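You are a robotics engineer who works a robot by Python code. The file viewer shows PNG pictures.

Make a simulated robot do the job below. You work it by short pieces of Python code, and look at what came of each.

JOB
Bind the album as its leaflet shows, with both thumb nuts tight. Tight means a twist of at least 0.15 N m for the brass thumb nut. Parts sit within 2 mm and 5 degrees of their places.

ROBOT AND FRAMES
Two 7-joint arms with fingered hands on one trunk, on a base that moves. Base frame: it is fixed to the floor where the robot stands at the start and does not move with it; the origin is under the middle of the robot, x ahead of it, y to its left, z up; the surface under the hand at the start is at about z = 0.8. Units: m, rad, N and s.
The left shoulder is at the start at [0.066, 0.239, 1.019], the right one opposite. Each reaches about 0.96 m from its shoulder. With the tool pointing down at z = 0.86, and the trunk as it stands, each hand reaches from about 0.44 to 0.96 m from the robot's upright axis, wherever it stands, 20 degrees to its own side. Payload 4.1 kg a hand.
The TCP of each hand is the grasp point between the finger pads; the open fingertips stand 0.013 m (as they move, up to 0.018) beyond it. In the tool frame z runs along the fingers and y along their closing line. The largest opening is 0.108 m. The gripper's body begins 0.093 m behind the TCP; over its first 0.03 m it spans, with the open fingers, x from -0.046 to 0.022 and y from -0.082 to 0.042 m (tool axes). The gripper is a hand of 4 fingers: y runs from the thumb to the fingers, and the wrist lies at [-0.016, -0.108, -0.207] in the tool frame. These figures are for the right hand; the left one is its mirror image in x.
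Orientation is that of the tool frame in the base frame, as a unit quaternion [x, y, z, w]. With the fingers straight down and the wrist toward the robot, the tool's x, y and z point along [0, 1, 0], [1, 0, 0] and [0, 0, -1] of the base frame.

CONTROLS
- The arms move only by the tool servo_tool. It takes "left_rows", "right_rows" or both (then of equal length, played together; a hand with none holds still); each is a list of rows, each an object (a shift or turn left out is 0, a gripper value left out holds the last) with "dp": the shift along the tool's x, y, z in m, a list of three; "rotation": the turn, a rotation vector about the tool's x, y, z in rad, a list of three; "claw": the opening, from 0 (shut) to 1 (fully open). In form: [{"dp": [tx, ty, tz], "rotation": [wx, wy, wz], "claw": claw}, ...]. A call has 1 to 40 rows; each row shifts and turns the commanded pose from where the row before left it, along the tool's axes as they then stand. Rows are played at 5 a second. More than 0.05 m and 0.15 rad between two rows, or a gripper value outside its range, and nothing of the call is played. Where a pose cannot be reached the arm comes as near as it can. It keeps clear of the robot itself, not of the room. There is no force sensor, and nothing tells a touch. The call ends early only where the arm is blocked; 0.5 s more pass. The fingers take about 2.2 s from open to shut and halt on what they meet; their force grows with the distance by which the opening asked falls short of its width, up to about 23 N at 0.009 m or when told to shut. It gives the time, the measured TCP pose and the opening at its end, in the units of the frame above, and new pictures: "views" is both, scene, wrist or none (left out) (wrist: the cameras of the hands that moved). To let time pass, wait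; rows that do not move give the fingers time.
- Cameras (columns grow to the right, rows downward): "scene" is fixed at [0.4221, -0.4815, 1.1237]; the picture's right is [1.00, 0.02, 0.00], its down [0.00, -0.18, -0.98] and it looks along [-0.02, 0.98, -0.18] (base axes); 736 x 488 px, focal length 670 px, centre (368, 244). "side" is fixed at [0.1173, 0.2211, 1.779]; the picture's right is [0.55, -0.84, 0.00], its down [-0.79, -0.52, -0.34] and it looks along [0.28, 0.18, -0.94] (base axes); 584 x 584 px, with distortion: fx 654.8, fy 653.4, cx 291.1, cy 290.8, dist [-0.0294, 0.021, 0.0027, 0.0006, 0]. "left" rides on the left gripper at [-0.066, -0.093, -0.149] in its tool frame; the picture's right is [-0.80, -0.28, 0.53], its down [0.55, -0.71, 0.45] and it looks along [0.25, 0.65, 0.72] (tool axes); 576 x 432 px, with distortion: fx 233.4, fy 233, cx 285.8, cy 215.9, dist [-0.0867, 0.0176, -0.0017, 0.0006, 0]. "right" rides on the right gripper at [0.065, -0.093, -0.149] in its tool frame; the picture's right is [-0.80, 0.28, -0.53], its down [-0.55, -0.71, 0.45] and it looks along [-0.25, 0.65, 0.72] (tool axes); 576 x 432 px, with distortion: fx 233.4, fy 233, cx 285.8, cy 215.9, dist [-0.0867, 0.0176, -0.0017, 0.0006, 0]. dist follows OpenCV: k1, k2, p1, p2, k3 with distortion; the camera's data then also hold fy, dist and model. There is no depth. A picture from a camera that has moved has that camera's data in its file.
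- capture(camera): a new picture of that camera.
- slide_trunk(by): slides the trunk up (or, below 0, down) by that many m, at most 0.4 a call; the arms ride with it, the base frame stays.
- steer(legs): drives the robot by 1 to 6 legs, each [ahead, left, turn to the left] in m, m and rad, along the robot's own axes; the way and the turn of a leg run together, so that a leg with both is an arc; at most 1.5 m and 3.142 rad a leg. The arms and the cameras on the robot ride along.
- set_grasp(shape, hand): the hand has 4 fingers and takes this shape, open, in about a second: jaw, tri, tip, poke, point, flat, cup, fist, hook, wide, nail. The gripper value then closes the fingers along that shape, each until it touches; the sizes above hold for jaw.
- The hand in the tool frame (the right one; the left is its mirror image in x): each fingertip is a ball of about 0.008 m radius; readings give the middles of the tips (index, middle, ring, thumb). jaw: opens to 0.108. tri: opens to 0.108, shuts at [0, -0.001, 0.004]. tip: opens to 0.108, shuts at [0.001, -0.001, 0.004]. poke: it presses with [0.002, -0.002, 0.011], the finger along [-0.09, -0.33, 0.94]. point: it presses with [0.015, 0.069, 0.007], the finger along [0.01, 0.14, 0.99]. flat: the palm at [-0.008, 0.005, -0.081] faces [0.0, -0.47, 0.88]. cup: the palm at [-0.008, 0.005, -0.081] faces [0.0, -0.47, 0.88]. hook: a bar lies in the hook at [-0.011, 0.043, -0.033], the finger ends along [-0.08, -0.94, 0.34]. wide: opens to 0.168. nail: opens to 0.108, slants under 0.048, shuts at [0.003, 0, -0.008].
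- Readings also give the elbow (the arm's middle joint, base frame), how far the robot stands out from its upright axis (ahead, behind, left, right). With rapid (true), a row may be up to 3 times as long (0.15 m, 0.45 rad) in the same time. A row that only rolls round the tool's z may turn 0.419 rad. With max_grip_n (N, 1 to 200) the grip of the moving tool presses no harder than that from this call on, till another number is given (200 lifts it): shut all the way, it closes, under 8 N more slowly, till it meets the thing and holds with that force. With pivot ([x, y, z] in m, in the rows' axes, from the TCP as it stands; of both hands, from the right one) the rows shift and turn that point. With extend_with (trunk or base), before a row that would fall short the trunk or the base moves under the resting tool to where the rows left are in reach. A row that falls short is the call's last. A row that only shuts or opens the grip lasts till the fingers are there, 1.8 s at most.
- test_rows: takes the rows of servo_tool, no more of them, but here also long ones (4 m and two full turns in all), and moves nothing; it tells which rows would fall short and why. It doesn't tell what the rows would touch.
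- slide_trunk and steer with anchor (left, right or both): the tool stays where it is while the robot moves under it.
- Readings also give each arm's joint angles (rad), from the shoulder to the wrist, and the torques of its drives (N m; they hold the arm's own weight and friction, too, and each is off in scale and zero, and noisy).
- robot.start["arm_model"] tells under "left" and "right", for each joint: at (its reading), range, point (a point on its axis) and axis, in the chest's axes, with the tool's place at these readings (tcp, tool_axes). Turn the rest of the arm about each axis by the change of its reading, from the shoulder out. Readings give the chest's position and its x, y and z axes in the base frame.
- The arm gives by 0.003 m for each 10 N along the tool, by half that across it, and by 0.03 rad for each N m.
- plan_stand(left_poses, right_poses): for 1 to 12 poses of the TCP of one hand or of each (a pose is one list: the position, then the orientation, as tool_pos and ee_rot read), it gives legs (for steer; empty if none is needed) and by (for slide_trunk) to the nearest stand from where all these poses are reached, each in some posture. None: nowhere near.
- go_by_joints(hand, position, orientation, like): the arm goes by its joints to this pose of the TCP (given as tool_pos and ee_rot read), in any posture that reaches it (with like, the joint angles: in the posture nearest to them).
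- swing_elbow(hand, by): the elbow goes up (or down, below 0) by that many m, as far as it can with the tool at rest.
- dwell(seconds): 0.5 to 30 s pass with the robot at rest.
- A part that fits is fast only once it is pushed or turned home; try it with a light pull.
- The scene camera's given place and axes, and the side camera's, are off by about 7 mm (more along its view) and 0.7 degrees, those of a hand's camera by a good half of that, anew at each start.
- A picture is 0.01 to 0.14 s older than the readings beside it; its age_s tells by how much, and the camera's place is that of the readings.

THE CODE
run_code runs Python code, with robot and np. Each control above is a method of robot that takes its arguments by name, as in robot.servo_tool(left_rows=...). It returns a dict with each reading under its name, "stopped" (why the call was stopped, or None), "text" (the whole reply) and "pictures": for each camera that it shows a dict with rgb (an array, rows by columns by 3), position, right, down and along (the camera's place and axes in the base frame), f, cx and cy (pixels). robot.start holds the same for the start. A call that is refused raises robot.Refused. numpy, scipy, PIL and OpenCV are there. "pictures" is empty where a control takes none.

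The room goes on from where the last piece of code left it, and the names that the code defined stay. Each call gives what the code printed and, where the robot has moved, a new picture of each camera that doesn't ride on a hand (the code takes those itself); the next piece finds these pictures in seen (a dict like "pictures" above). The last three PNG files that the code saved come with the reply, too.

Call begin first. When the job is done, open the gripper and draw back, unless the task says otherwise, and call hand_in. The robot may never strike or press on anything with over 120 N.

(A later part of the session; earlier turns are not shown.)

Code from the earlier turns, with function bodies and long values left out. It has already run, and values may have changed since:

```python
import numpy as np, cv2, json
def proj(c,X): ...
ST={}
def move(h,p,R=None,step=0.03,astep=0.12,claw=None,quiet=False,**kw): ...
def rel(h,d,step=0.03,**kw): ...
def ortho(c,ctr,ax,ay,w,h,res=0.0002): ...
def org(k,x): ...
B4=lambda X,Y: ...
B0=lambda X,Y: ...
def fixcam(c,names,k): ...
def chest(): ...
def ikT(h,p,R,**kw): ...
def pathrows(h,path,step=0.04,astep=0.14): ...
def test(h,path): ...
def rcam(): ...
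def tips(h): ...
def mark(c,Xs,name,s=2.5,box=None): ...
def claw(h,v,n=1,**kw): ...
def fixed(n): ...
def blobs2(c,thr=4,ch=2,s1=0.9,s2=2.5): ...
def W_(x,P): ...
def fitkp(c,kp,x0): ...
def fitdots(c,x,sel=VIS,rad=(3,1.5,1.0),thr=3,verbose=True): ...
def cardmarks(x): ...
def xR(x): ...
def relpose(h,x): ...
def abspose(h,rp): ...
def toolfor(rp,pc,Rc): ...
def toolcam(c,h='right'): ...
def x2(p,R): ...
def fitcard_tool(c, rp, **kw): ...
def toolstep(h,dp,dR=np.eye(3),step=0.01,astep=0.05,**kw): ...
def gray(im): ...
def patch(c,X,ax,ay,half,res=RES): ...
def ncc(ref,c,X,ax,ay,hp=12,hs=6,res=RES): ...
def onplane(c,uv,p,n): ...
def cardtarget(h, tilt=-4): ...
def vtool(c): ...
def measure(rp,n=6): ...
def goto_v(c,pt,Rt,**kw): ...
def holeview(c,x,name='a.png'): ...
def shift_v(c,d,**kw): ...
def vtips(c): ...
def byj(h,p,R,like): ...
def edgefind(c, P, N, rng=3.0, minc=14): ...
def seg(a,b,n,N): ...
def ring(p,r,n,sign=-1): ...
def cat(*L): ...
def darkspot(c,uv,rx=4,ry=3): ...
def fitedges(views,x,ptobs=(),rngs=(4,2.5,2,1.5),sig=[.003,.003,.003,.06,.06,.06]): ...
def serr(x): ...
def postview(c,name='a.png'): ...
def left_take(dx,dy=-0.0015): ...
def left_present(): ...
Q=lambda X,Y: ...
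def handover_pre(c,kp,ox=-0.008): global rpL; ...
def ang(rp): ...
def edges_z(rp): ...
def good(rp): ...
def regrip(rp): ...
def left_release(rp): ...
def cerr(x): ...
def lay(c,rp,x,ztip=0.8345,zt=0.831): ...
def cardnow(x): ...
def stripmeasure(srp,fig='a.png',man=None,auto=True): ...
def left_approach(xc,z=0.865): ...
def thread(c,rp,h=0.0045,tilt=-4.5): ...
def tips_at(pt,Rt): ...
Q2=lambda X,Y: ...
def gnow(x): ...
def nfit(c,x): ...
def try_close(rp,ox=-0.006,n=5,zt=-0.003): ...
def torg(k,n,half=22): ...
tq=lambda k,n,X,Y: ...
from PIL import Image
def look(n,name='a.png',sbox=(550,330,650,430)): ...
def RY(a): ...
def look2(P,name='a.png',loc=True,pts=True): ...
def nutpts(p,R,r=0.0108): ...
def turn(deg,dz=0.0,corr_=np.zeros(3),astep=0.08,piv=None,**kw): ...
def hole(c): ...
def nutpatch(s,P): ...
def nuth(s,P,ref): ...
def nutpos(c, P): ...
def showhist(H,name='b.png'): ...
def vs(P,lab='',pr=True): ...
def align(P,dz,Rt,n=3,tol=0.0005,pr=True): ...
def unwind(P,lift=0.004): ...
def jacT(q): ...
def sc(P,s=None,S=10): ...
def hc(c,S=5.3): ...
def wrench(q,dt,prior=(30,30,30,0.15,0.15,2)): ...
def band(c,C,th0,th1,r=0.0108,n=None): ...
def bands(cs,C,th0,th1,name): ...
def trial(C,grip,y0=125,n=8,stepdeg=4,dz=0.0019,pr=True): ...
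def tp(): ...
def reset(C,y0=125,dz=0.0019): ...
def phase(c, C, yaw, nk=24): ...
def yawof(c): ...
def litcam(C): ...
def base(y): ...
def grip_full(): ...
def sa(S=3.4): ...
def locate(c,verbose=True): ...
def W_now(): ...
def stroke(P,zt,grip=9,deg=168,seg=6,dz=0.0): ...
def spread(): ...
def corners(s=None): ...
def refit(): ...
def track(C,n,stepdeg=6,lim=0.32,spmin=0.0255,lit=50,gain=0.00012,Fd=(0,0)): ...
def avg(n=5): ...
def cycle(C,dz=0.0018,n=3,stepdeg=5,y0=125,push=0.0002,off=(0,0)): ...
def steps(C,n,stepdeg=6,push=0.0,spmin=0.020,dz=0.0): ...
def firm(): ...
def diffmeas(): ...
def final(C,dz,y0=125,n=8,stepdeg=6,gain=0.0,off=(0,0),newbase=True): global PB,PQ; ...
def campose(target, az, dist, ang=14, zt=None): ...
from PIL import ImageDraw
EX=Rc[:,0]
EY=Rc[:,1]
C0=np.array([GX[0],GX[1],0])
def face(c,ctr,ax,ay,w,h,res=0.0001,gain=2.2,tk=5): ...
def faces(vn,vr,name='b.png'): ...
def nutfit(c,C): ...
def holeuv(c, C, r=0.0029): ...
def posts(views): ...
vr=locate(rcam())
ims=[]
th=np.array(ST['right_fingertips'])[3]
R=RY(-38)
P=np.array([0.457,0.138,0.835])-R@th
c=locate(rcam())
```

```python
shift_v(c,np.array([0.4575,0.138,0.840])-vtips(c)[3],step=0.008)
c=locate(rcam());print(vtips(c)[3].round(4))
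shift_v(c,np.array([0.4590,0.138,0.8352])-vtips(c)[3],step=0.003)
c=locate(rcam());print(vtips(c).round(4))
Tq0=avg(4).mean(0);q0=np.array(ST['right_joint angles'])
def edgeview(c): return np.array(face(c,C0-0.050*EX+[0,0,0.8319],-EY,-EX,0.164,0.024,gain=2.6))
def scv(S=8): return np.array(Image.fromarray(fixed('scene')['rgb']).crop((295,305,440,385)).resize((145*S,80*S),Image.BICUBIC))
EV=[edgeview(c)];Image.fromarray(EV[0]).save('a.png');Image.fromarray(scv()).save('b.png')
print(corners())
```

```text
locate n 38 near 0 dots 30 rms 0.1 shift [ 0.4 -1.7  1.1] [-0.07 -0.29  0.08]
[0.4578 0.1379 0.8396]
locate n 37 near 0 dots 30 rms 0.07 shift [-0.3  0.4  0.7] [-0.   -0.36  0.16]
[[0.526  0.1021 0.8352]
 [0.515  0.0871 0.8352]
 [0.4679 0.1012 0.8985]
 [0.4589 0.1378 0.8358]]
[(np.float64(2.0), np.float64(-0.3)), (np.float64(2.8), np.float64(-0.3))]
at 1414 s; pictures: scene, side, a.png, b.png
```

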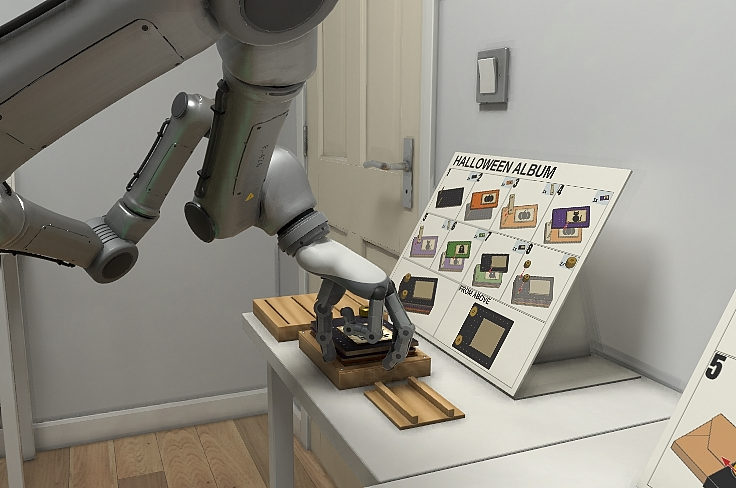

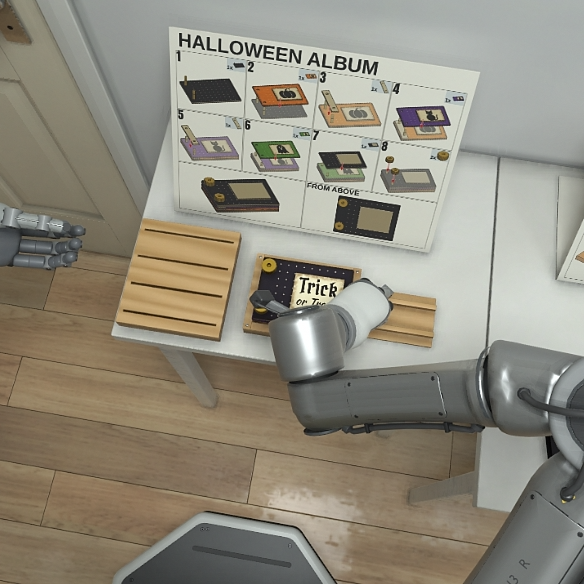

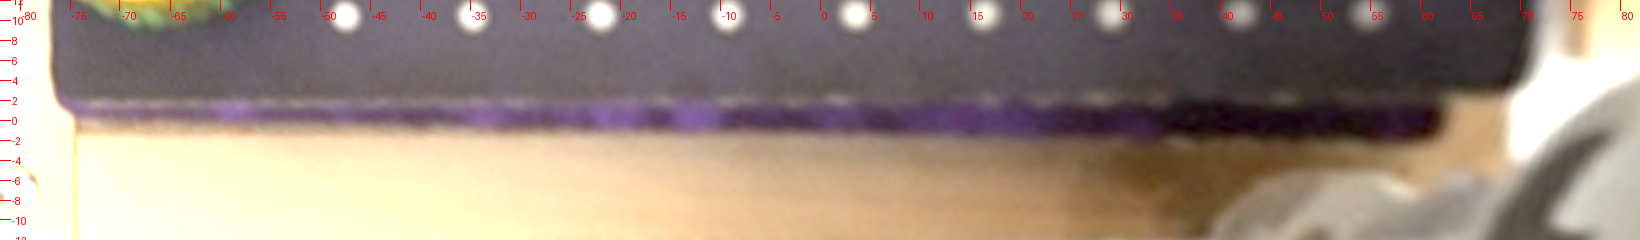

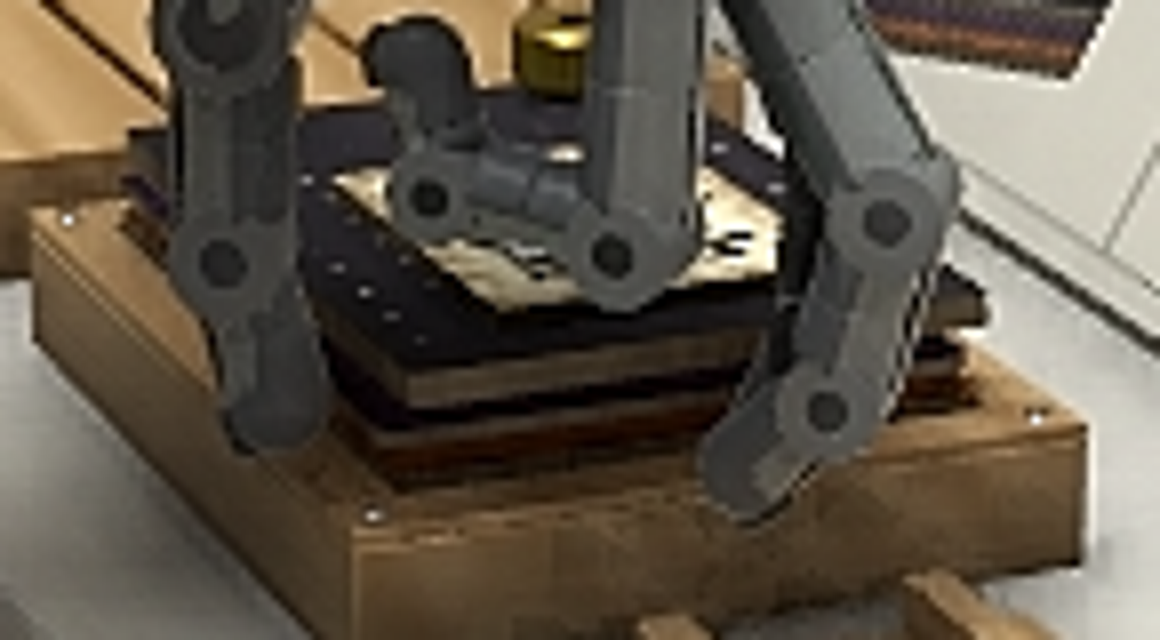

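```python
def pstep(dx,dz=0):
    global c
    shift_v(c,[dx,0,dz],step=0.001)
    c=locate(rcam(),verbose=False)
    T=avg(2).mean(0);w,_=wrench(np.array(ST['right_joint angles']),T-Tq0)
    print('thumb',vtips(c)[3].round(4),'tool',np.array(ST['right_fingertips'])[3].round(4),'w',w.round(1),corners())
    EV.append(edgeview(c))
pstep(0.002,-0.001)
pstep(0.0015)
pstep(0.0015)
pstep(0.001)
Image.fromarray(np.vstack(EV[-5:])).save('a.png');Image.fromarray(scv()).save('b.png')
```

```text
thumb [0.4613 0.1387 0.8347] tool [-0.0042 -0.0373  0.0032] w [-0.1  0.3 -0.2  0.   0.  -0. ] [(np.float64(2.5), np.float64(-0.6)), (np.float64(2.8), np.float64(-0.3))]
thumb [0.4626 0.1383 0.8342] tool [-0.0042 -0.0373  0.0032] w [ 0.2  0.3  0.2  0.  -0.  -0. ] [(np.float64(2.2), np.float64(-0.5)), (np.float64(3.0), np.float64(-0.3))]
thumb [0.4631 0.1395 0.8352] tool [-0.0036 -0.0391  0.0027] w [ 0.2  0.3 -0.3 -0.   0.  -0. ] [(np.float64(2.2), np.float64(-0.6)), (np.float64(2.8), np.float64(-0.3))]
thumb [0.4634 0.1395 0.8339] tool [-0.0037 -0.0393  0.0038] w [ 1.1  1.3 -0.1 -0.1  0.   0.1] [(np.float64(2.3), np.float64(-0.6)), (np.float64(2.8), np.float64(-0.3))]
at 1421 s; pictures: scene, side, a.png, b.png
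```

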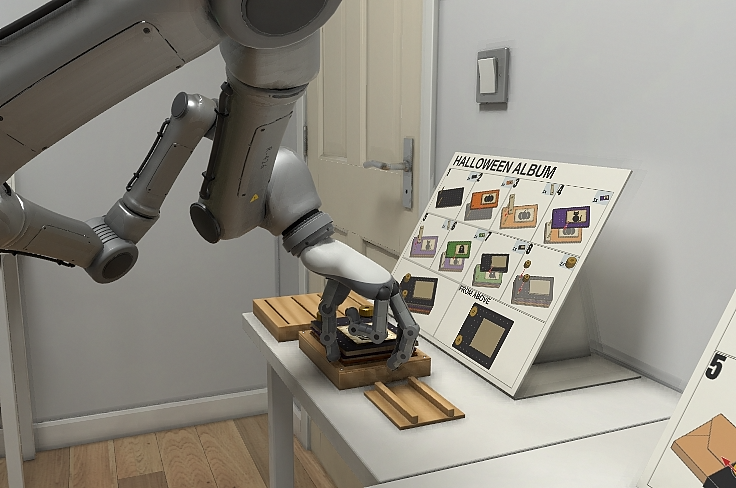

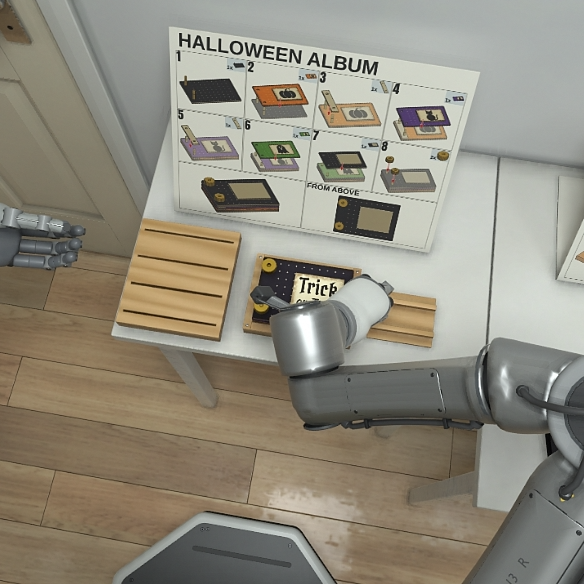

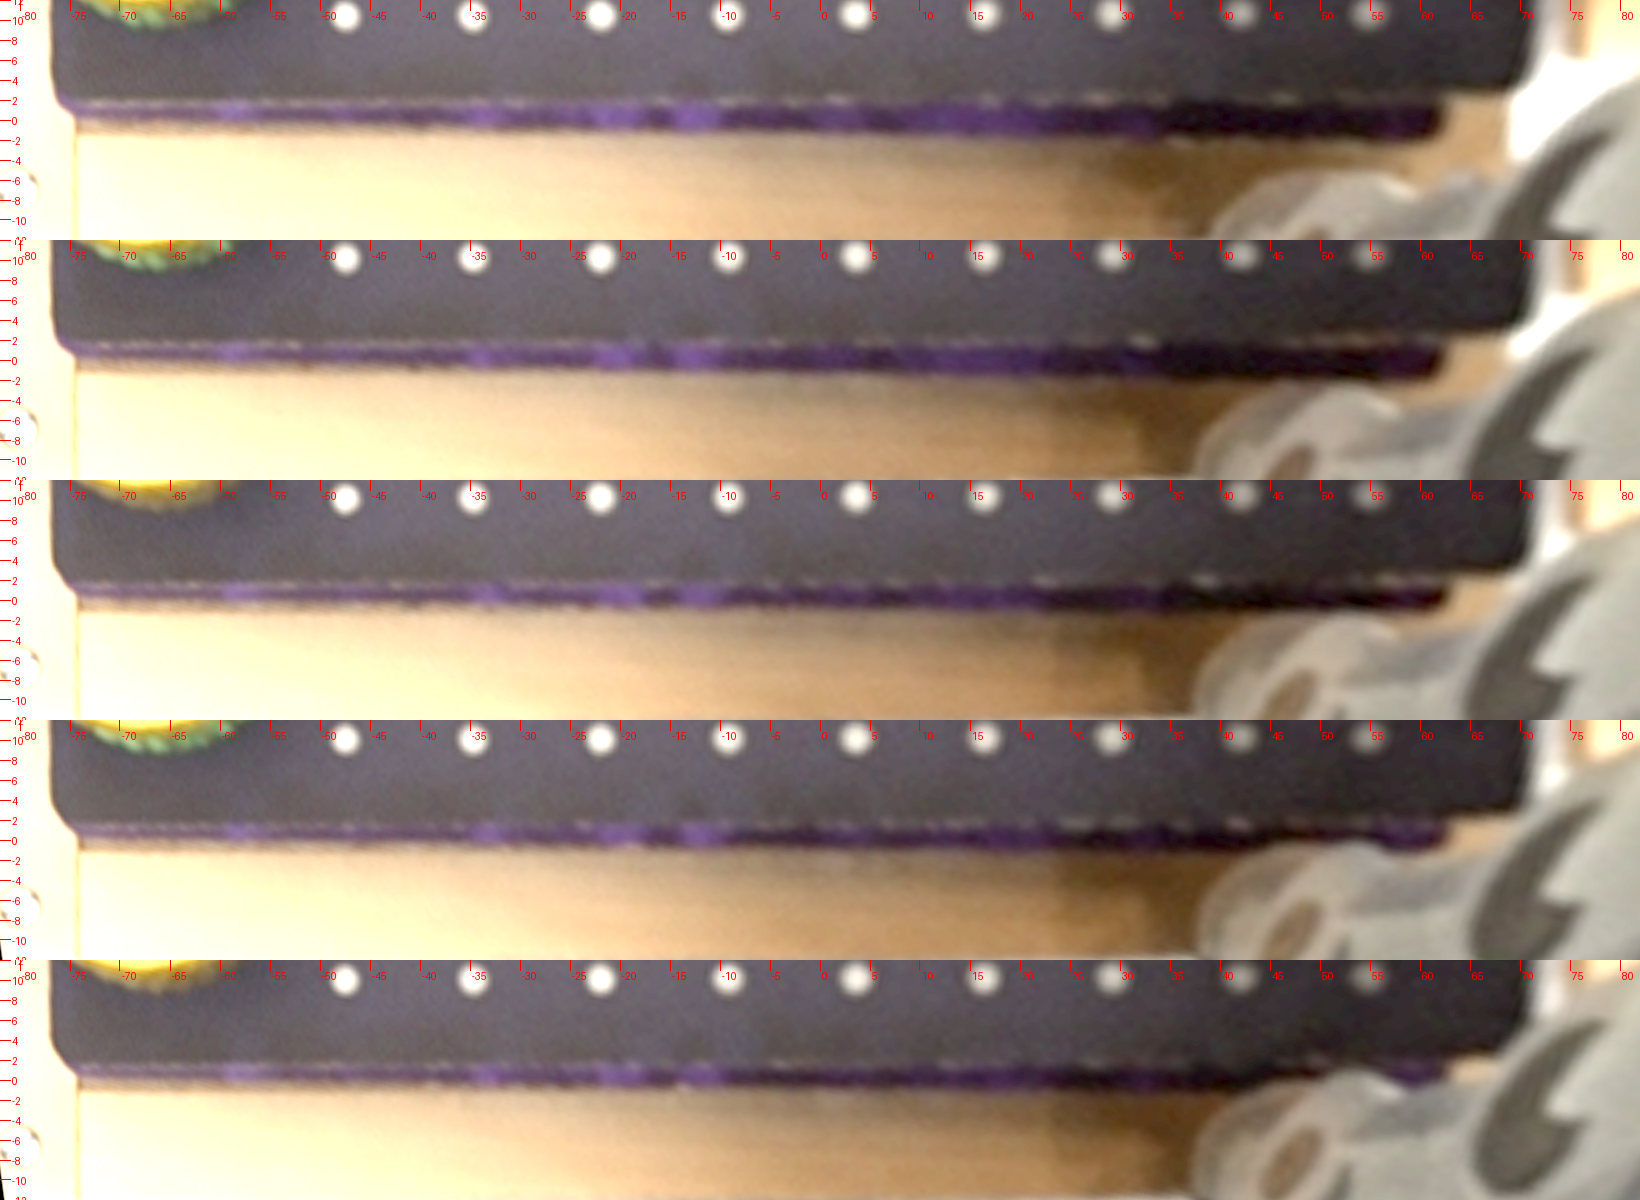

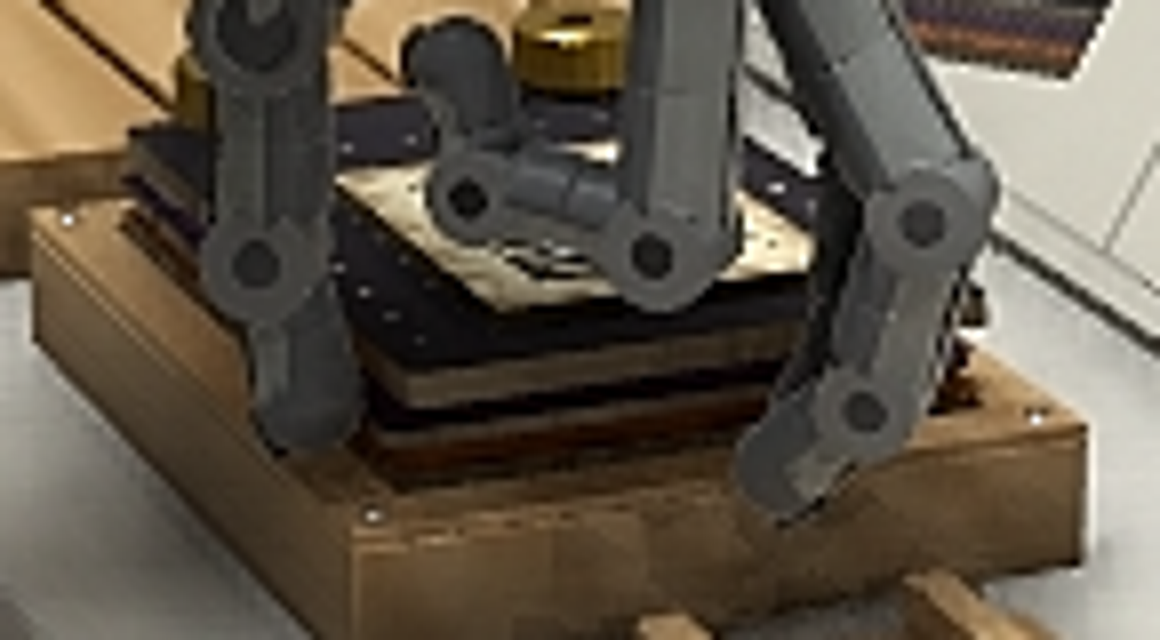

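```python
pstep(0.001,0.0003)
pstep(0.001)
pstep(0.001)
Image.fromarray(np.vstack(EV[-4:])).save('a.png');Image.fromarray(scv()).save('b.png')
```

```text
thumb [0.4642 0.1385 0.8346] tool [-0.004  -0.0381  0.0033] w [ 0.9  1.8 -0.6 -0.   0.1  0. ] [(np.float64(2.3), np.float64(-0.8)), (np.float64(2.8), np.float64(-0.3))]
thumb [0.4637 0.1388 0.8335] tool [-0.0042 -0.0393  0.004 ] w [ 2.1  2.7 -0.5 -0.   0.1  0. ] [(np.float64(2.5), np.float64(-0.9)), (np.float64(3.3), np.float64(-0.3))]
thumb [0.4648 0.1391 0.8353] tool [-0.0043 -0.0396  0.0027] w [ 3.1  4.2 -0.5 -0.   0.1  0.1] [(np.float64(2.7), np.float64(-1.1)), (np.float64(3.0), np.float64(-0.3))]
at 1426 s; pictures: scene, side, a.png, b.png
```

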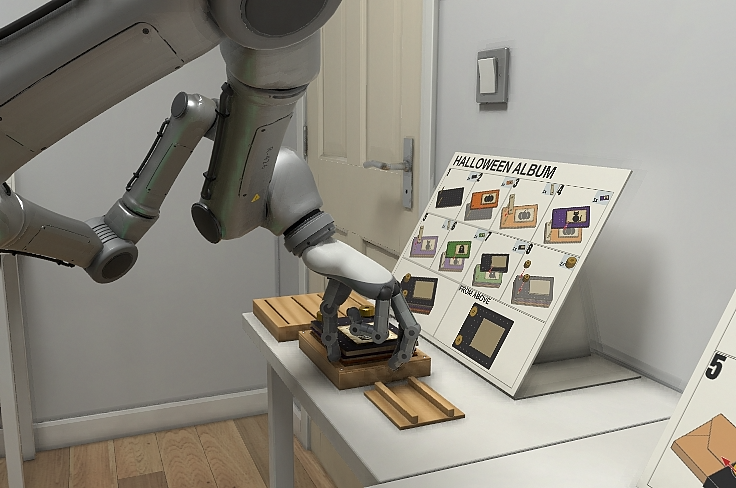

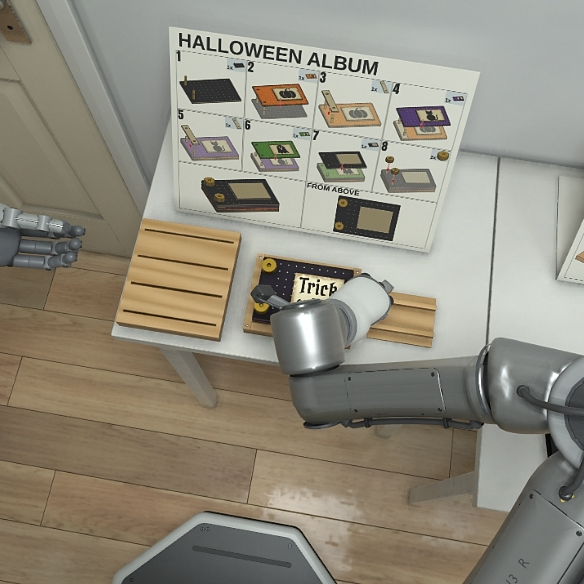

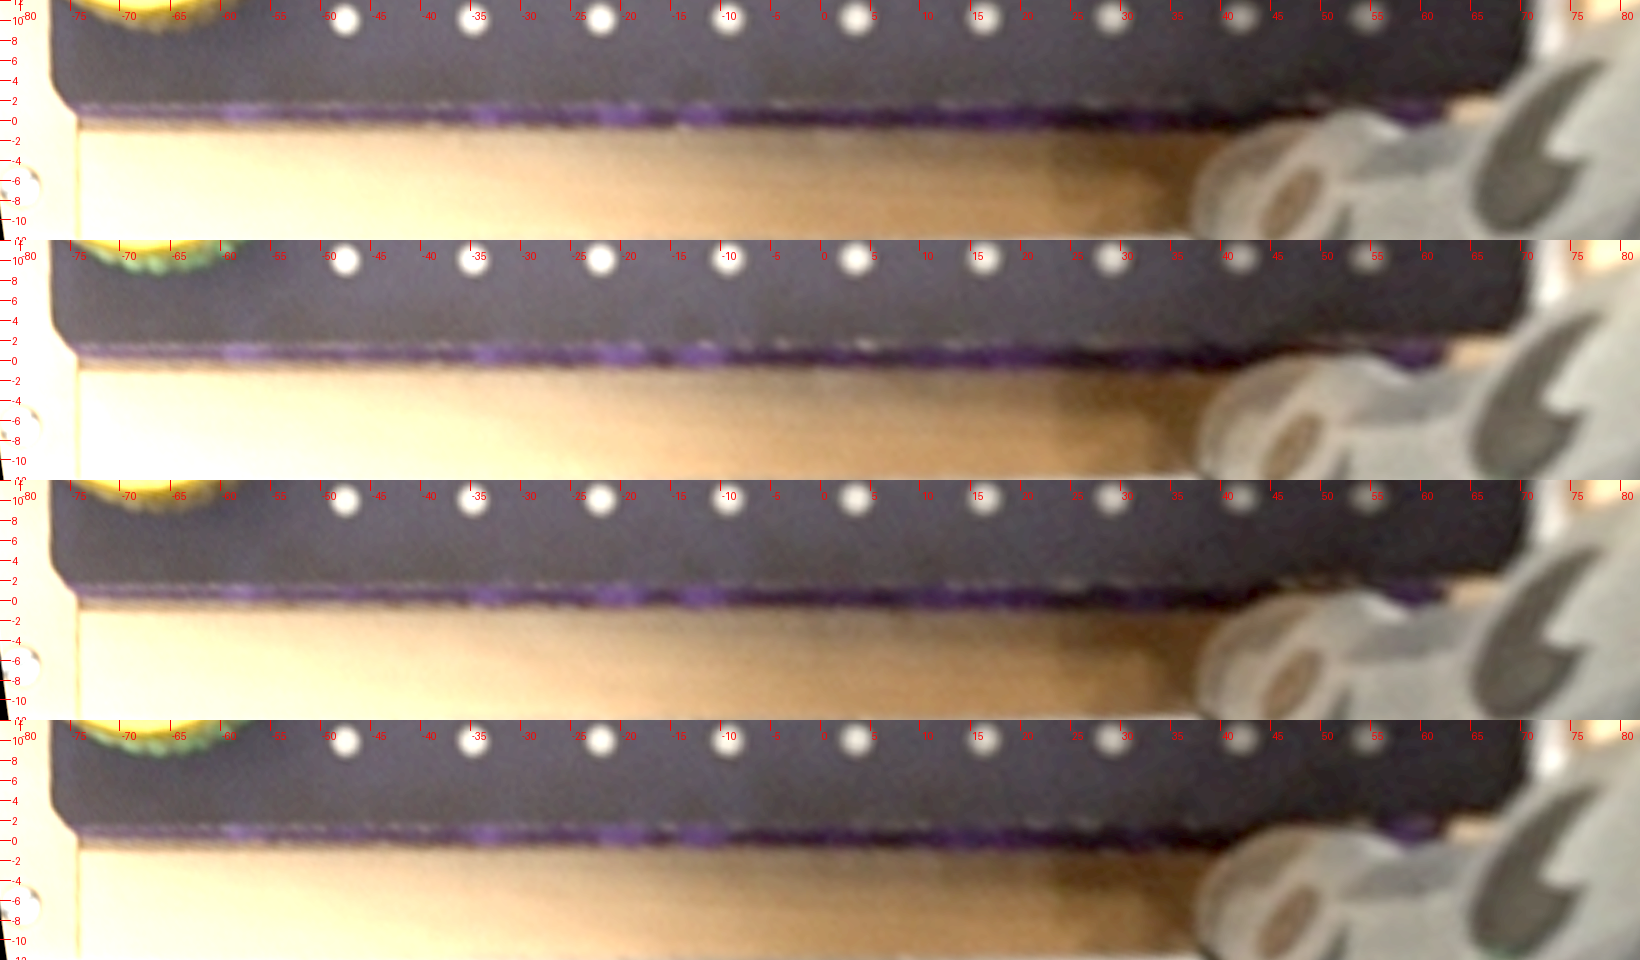

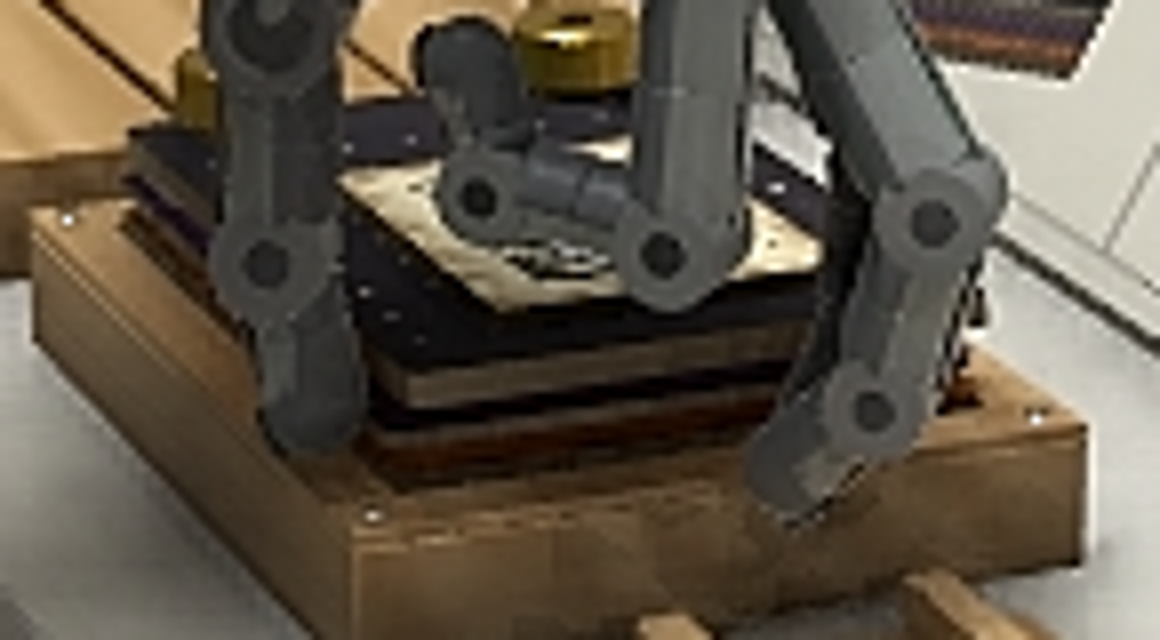

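```python
shift_v(c,[-0.008,0,0.0005],step=0.002)
c=locate(rcam());print(vtips(c)[3].round(4),c['position'].round(4));EV.append(edgeview(c))
rel('right',[0,0,0.025],step=0.01)
c=locate(rcam());print(vtips(c)[3].round(4),c['position'].round(4));EV.append(edgeview(c))
rel('right',[0,0,0.05])
p,R=campose((0.52,0.11,0.832),70,0.24,18); p[2]=max(p[2],0.885)
move('right',[p[0],p[1],0.92],R); claw('right',0.26); move('right',p,R)
vr2=locate(rcam())
Image.fromarray(np.vstack([EV[0],EV[-2],EV[-1],edgeview(vr),edgeview(vr2)])).save('a.png')
faces(c,vr2,'b.png');print(corners())
```

```text
locate n 37 near 0 dots 30 rms 0.06 shift [ 0.6 -0.9  1. ] [-0.01 -0.34  0.15]
[0.463  0.137  0.8356] [0.4559 0.2247 0.9843]
locate n 40 near 0 dots 30 rms 0.09 shift [-0.8 -0.   0.7] [-0.05 -0.32  0.  ]
[0.4591 0.1397 0.8604] [0.4565 0.2253 1.0091]
right at [0.5674 0.0554 0.9223] err mm [-1.2 -1.4  2.3] deg [ 0.06 -0.15 -0.1 ]
right at [0.566  0.0568 0.8894] err mm [-2.5 -0.1 -0.8] deg [0.   0.   0.01]
locate n 121 near 0 dots 30 rms 0.07 shift [3.2 0.4 1.7] [-0.04 -0.37  0.02]
[(np.float64(1.4), np.float64(0.0)), (np.float64(2.5), np.float64(-0.3))]
at 1435 s; pictures: scene, side, a.png, b.png
```

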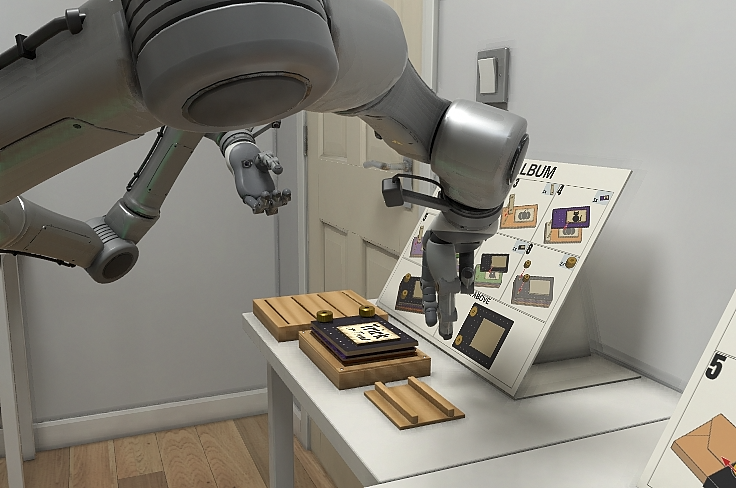

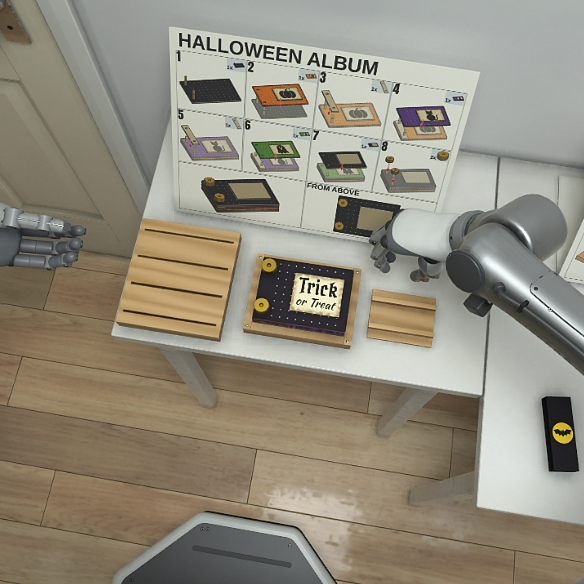

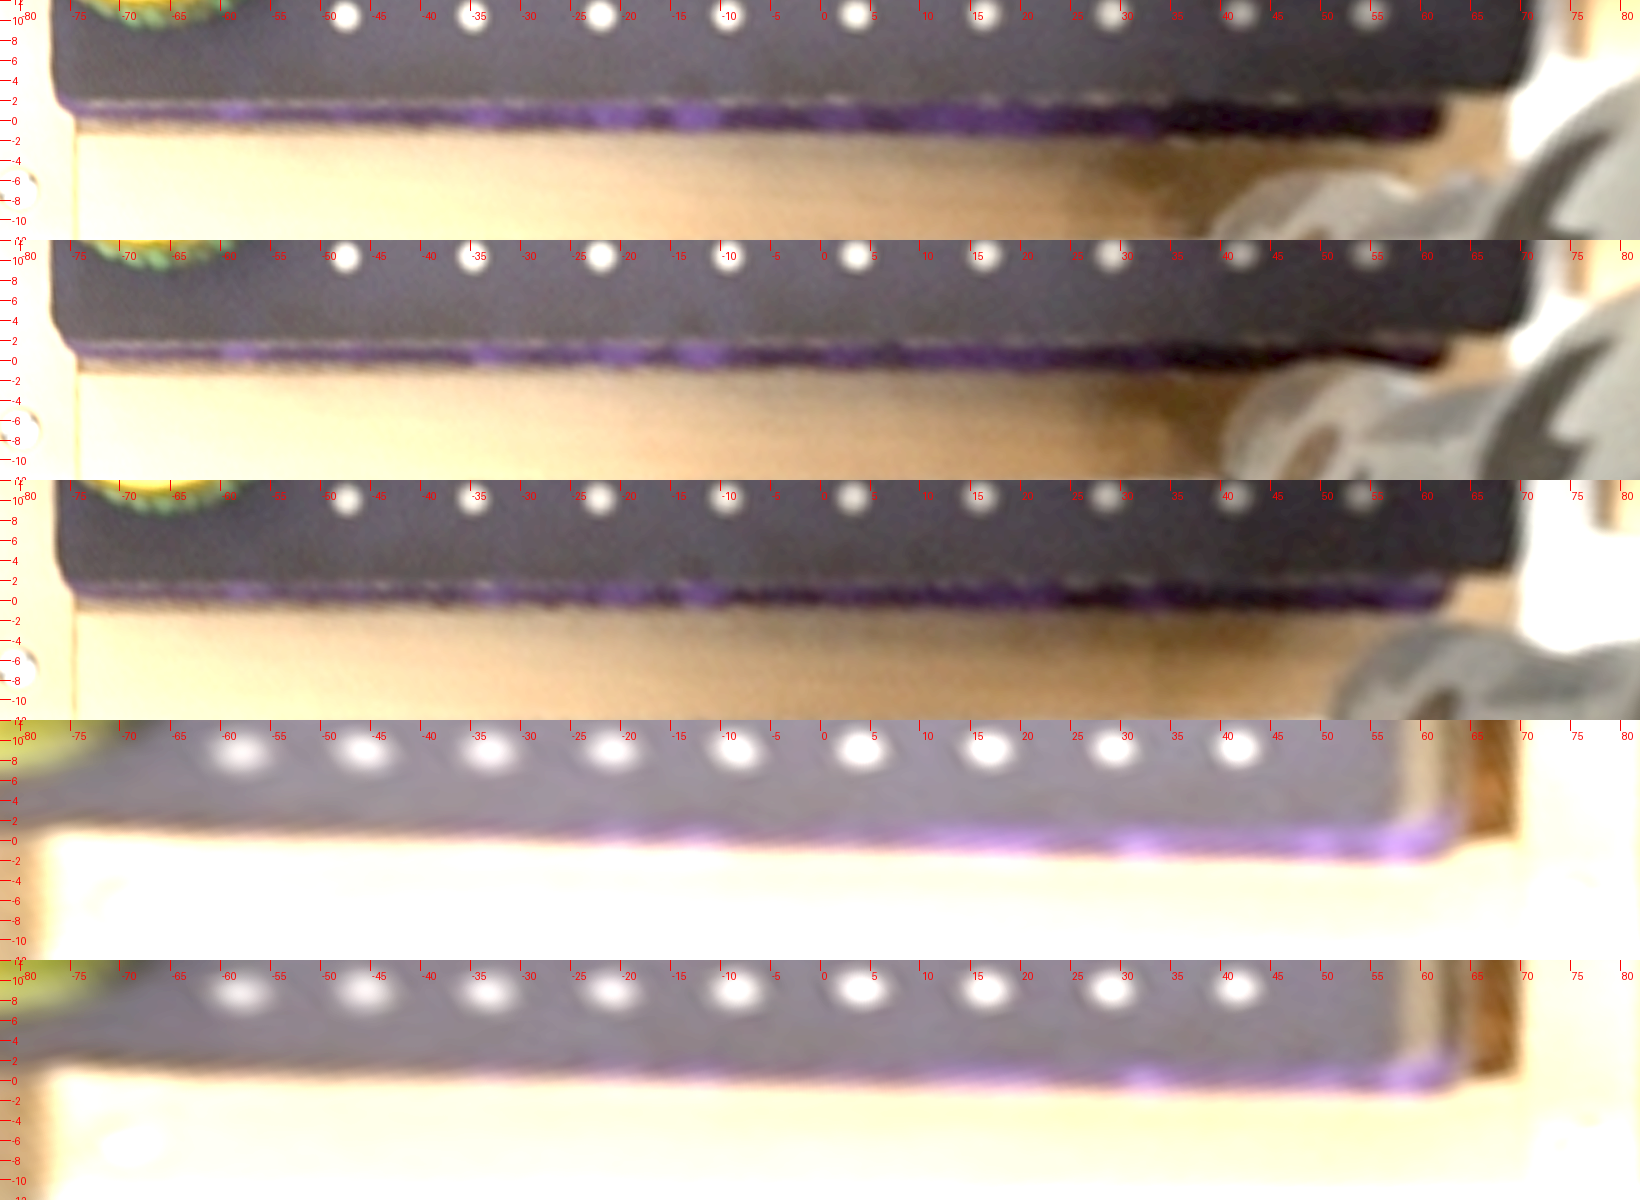

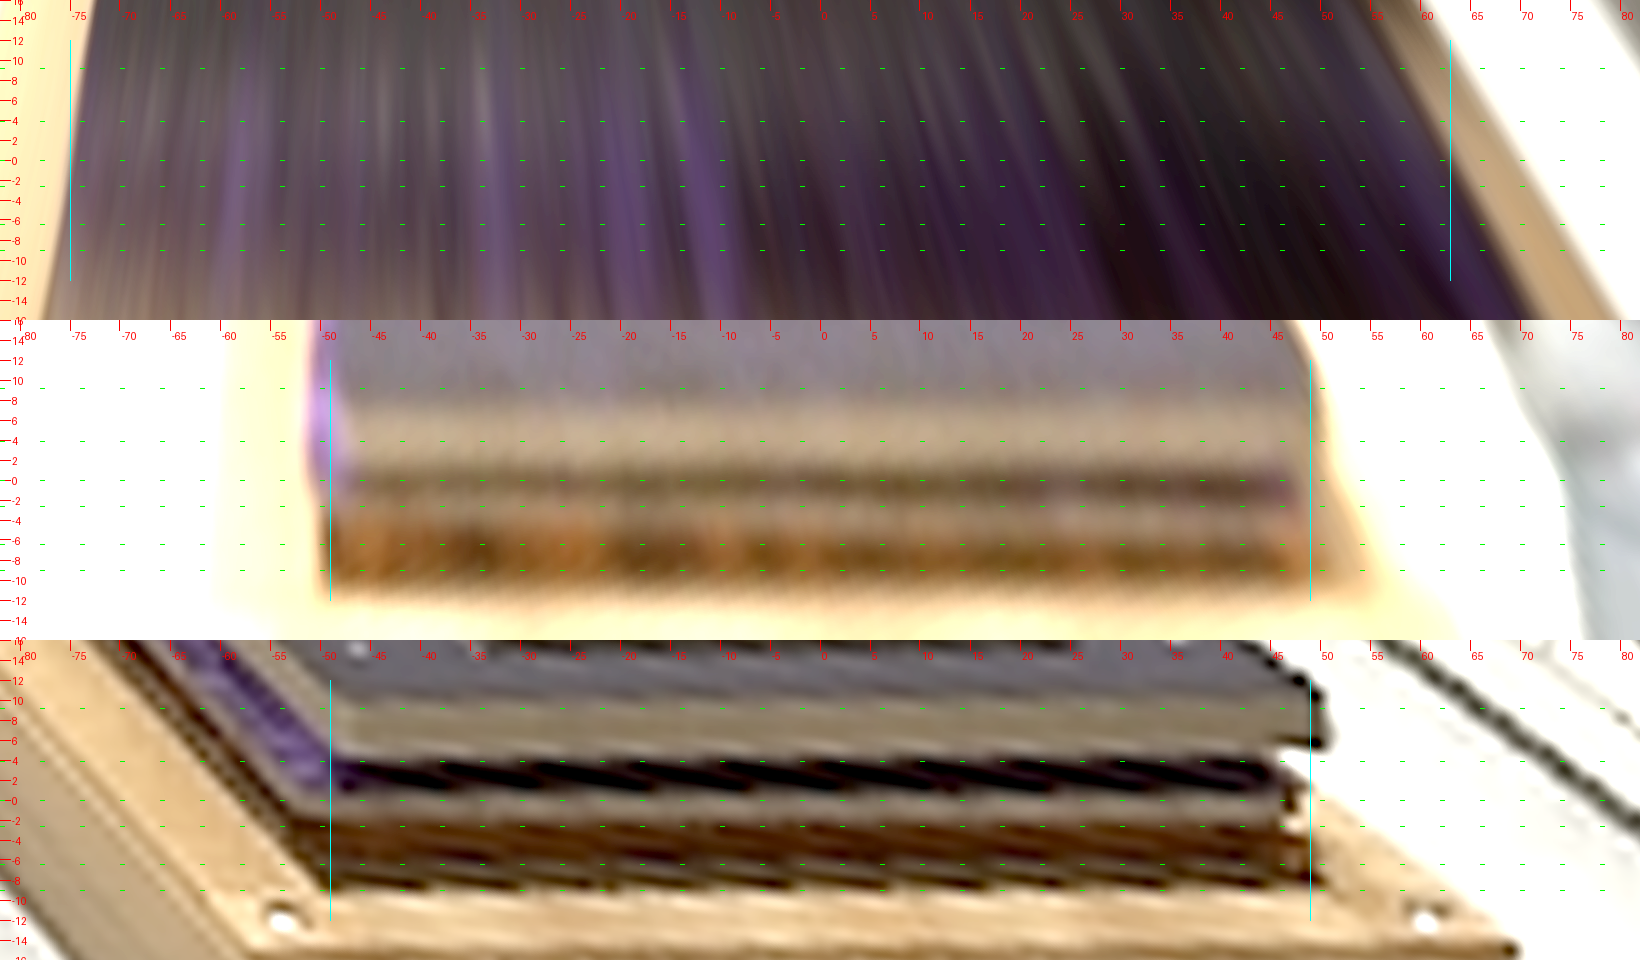

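```python
rel('right',[0,0,0.03])
R=RY(-38);th=np.array([-0.0042,-0.0373,0.0032]);P=np.array([0.456,0.146,0.835])-R@th
move('right',[0.52,0.12,0.915],RY(10),quiet=True)
move('right',P+[0,0,0.06],R)
claw('right',0.54,2)
move('right',P+[0,0,0.02],R,step=0.015)
c=locate(rcam());print(vtips(c).round(4))
shift_v(c,np.array([0.4575,0.145,0.840])-vtips(c)[3],step=0.008)
c=locate(rcam());print(vtips(c)[3].round(4))
shift_v(c,np.array([0.4600,0.143,0.835])-vtips(c)[3],step=0.003)
c=locate(rcam());print(vtips(c).round(4))
Tq0=avg(4).mean(0)
def pstep(d,dz=0,ang=-38):
    global c
    a=np.radians(ang)
    shift_v(c,[d*np.cos(a),d*np.sin(a),dz],step=0.001)
    c=locate(rcam(),verbose=False)
    T=avg(2).mean(0);w,_=wrench(np.array(ST['right_joint angles']),T-Tq0)
    print('thumb',vtips(c)[3].round(4),'tcp',vtool(c)[0].round(4),'tool',np.array(ST['right_fingertips'])[3].round(4),'w',w.round(1),np.array(corners()).ravel())
    EV.append(edgeview(c))
EV=[edgeview(c)]
for i in range(4): pstep(0.0015)
Image.fromarray(np.vstack(EV[-5:])).save('a.png');Image.fromarray(scv()).save('b.png')
```

```text
right at [0.4855 0.1268 0.8968] err mm [-2.4  0.4 -1.4] deg [0.08 0.14 0.19]
right at [0.488  0.1279 0.8586] err mm [0.  1.5 0.4] deg [-0.06  0.22  0.19]
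locate n 40 near 0 dots 30 rms 0.09 shift [ 1.8 -0.8  0.7] [ 0.09 -0.37 -0.03]
[[0.5226 0.111  0.8534]
 [0.5132 0.0964 0.8548]
 [0.4666 0.1093 0.9176]
 [0.457  0.1449 0.8557]]
locate n 39 near 0 dots 30 rms 0.1 shift [-0.1 -0.2  0.9] [-0.01 -0.38 -0.01]
[0.4581 0.1445 0.839 ]
locate n 38 near 0 dots 30 rms 0.09 shift [-0.  -0.8  1.1] [-0.06 -0.4   0.23]
[[0.5251 0.109  0.8338]
 [0.5157 0.0944 0.8352]
 [0.4691 0.1072 0.898 ]
 [0.4596 0.1429 0.8361]]
thumb [0.46   0.1421 0.8365] tcp [0.4919 0.1232 0.8395] tool [-0.0046 -0.0368  0.0031] w [ 0.1 -0.1 -0.  -0.  -0.   0. ] [ 1.6 -0.2  2.5 -0.3]
thumb [0.4619 0.1417 0.8355] tcp [0.4938 0.1227 0.8384] tool [-0.0046 -0.0368  0.0031] w [-0.1 -0.2 -0.5  0.   0.   0. ] [ 1.7 -0.2  2.7 -0.3]
thumb [0.4624 0.1425 0.8361] tcp [0.4951 0.1221 0.8387] tool [-0.0039 -0.0384  0.0027] w [ 0.2  0.1 -0.2 -0.   0.   0. ] [ 1.9 -0.3  3.  -0.3]
thumb [0.4642 0.1405 0.8371] tcp [0.496  0.121  0.8391] tool [-0.0041 -0.0371  0.0021] w [ 0.2  0.7  0.  -0.   0.   0. ] [ 2.2 -0.5  3.  -0.3]
at 1453 s; pictures: scene, side, a.png, b.png
```

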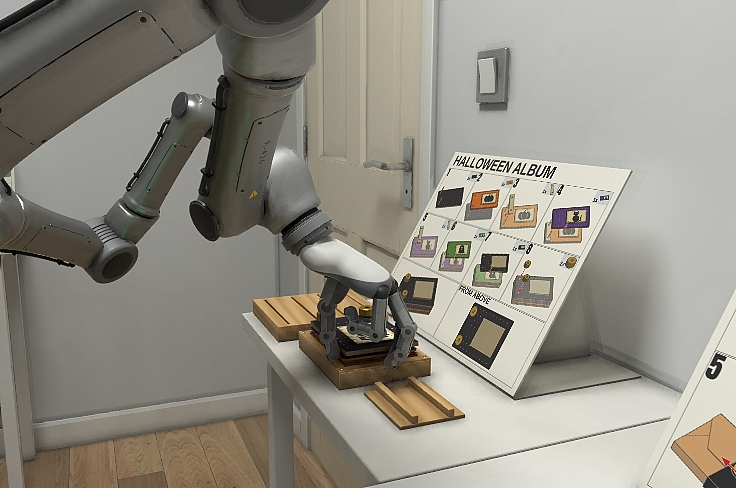

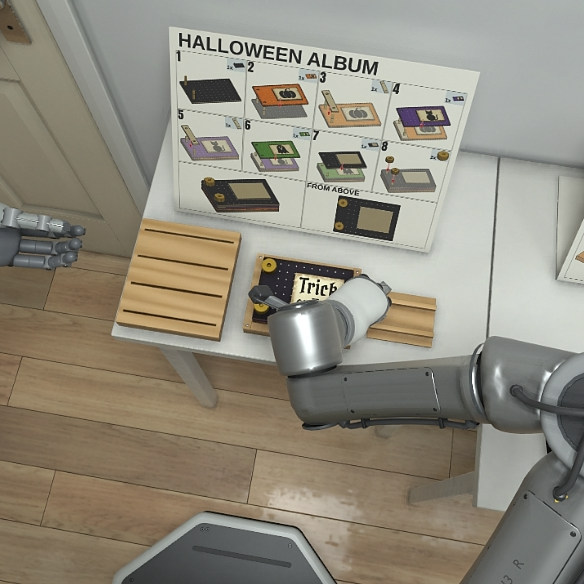

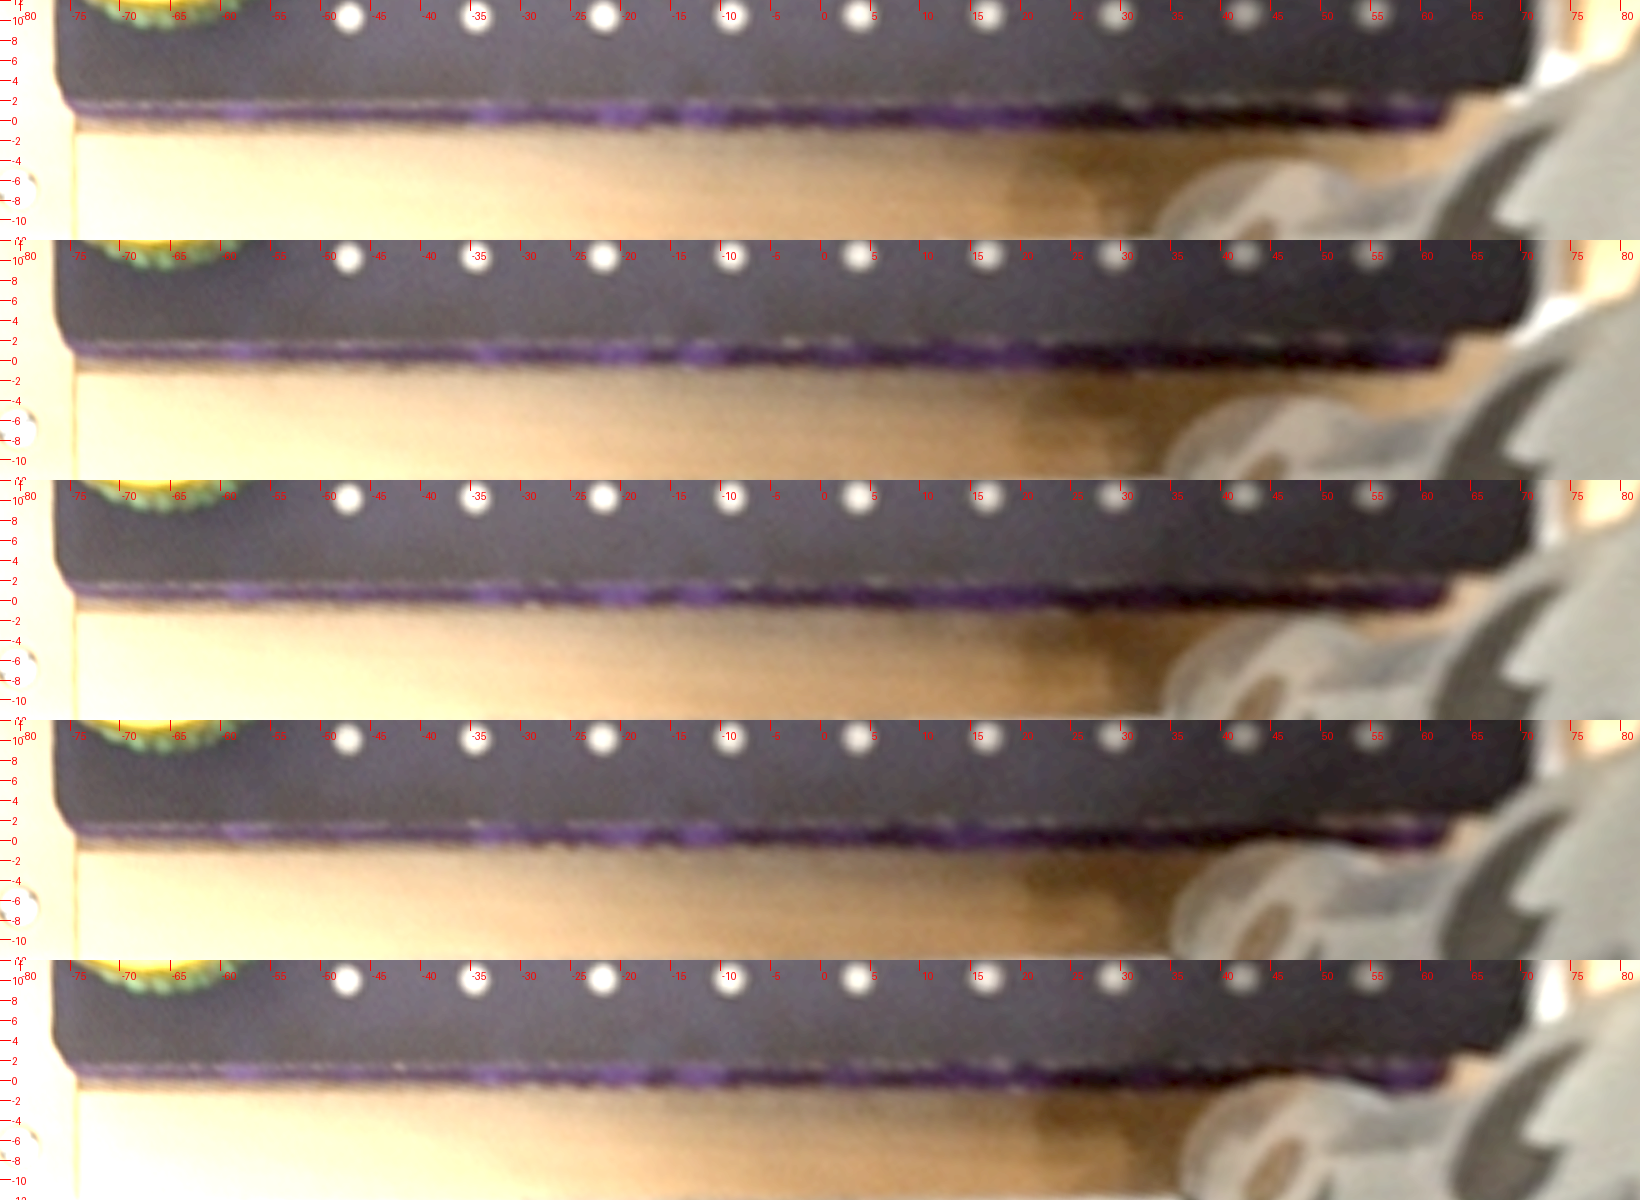

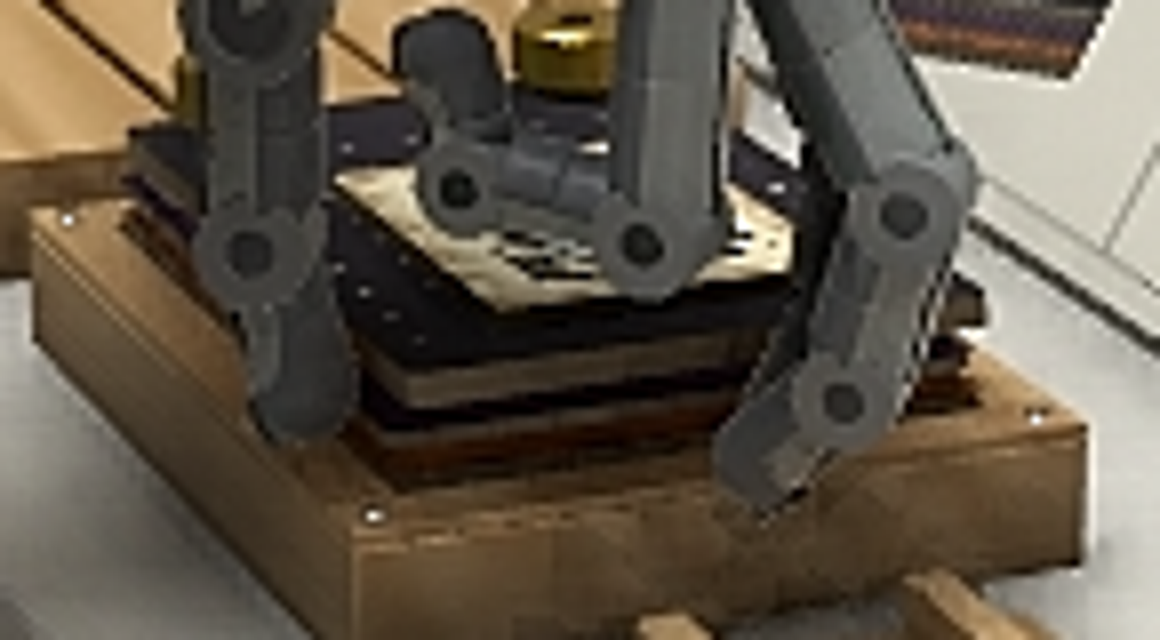

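```python
pstep(-0.003,0)
pstep(0,-0.002)
for i in range(5): pstep(0.0015)
Image.fromarray(np.vstack(EV[-5:])).save('a.png');Image.fromarray(scv()).save('b.png')
```

```text
thumb [0.4619 0.1419 0.8373] tcp [0.4937 0.1221 0.8397] tool [-0.0039 -0.0373  0.0026] w [ 0.1 -0.2  0.  -0.  -0.   0. ] [ 1.9 -0.3  2.8 -0.3]
thumb [0.4608 0.1418 0.8344] tcp [0.4927 0.122  0.8368] tool [-0.0039 -0.0373  0.0026] w [-0.1 -0.2 -0.1 -0.  -0.   0. ] [ 1.7 -0.2  2.7 -0.3]
thumb [0.4628 0.1415 0.8344] tcp [0.4947 0.1217 0.8369] tool [-0.0039 -0.0373  0.0026] w [ 0.3 -0.   0.3  0.   0.   0. ] [ 2.  -0.5  2.7 -0.3]
thumb [0.4624 0.1413 0.8337] tcp [0.4955 0.1208 0.8367] tool [-0.0041 -0.0387  0.0032] w [-0.5  1.1  0.8  0.   0.   0. ] [ 2.  -0.5  2.7 -0.3]
thumb [0.4631 0.1408 0.834 ] tcp [0.4962 0.1203 0.837 ] tool [-0.0041 -0.0387  0.0032] w [ 0.6  1.7 -0.4 -0.1  0.   0. ] [ 2.  -0.5  2.7 -0.3]
thumb [0.4641 0.1392 0.832 ] tcp [0.4969 0.1198 0.8364] tool [-0.0047 -0.0377  0.0046] w [ 1.2  3.1  0.1 -0.1  0.1  0.1] [ 2.2 -0.6  3.  -0.3]
thumb [0.4654 0.1395 0.8343] tcp [0.4973 0.1192 0.8372] tool [-0.0037 -0.0377  0.0029] w [ 2.1  5.  -0.7 -0.1  0.1  0.1] [ 2.2 -0.6  3.1 -0.3]
at 1466 s; pictures: scene, side, a.png, b.png
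```

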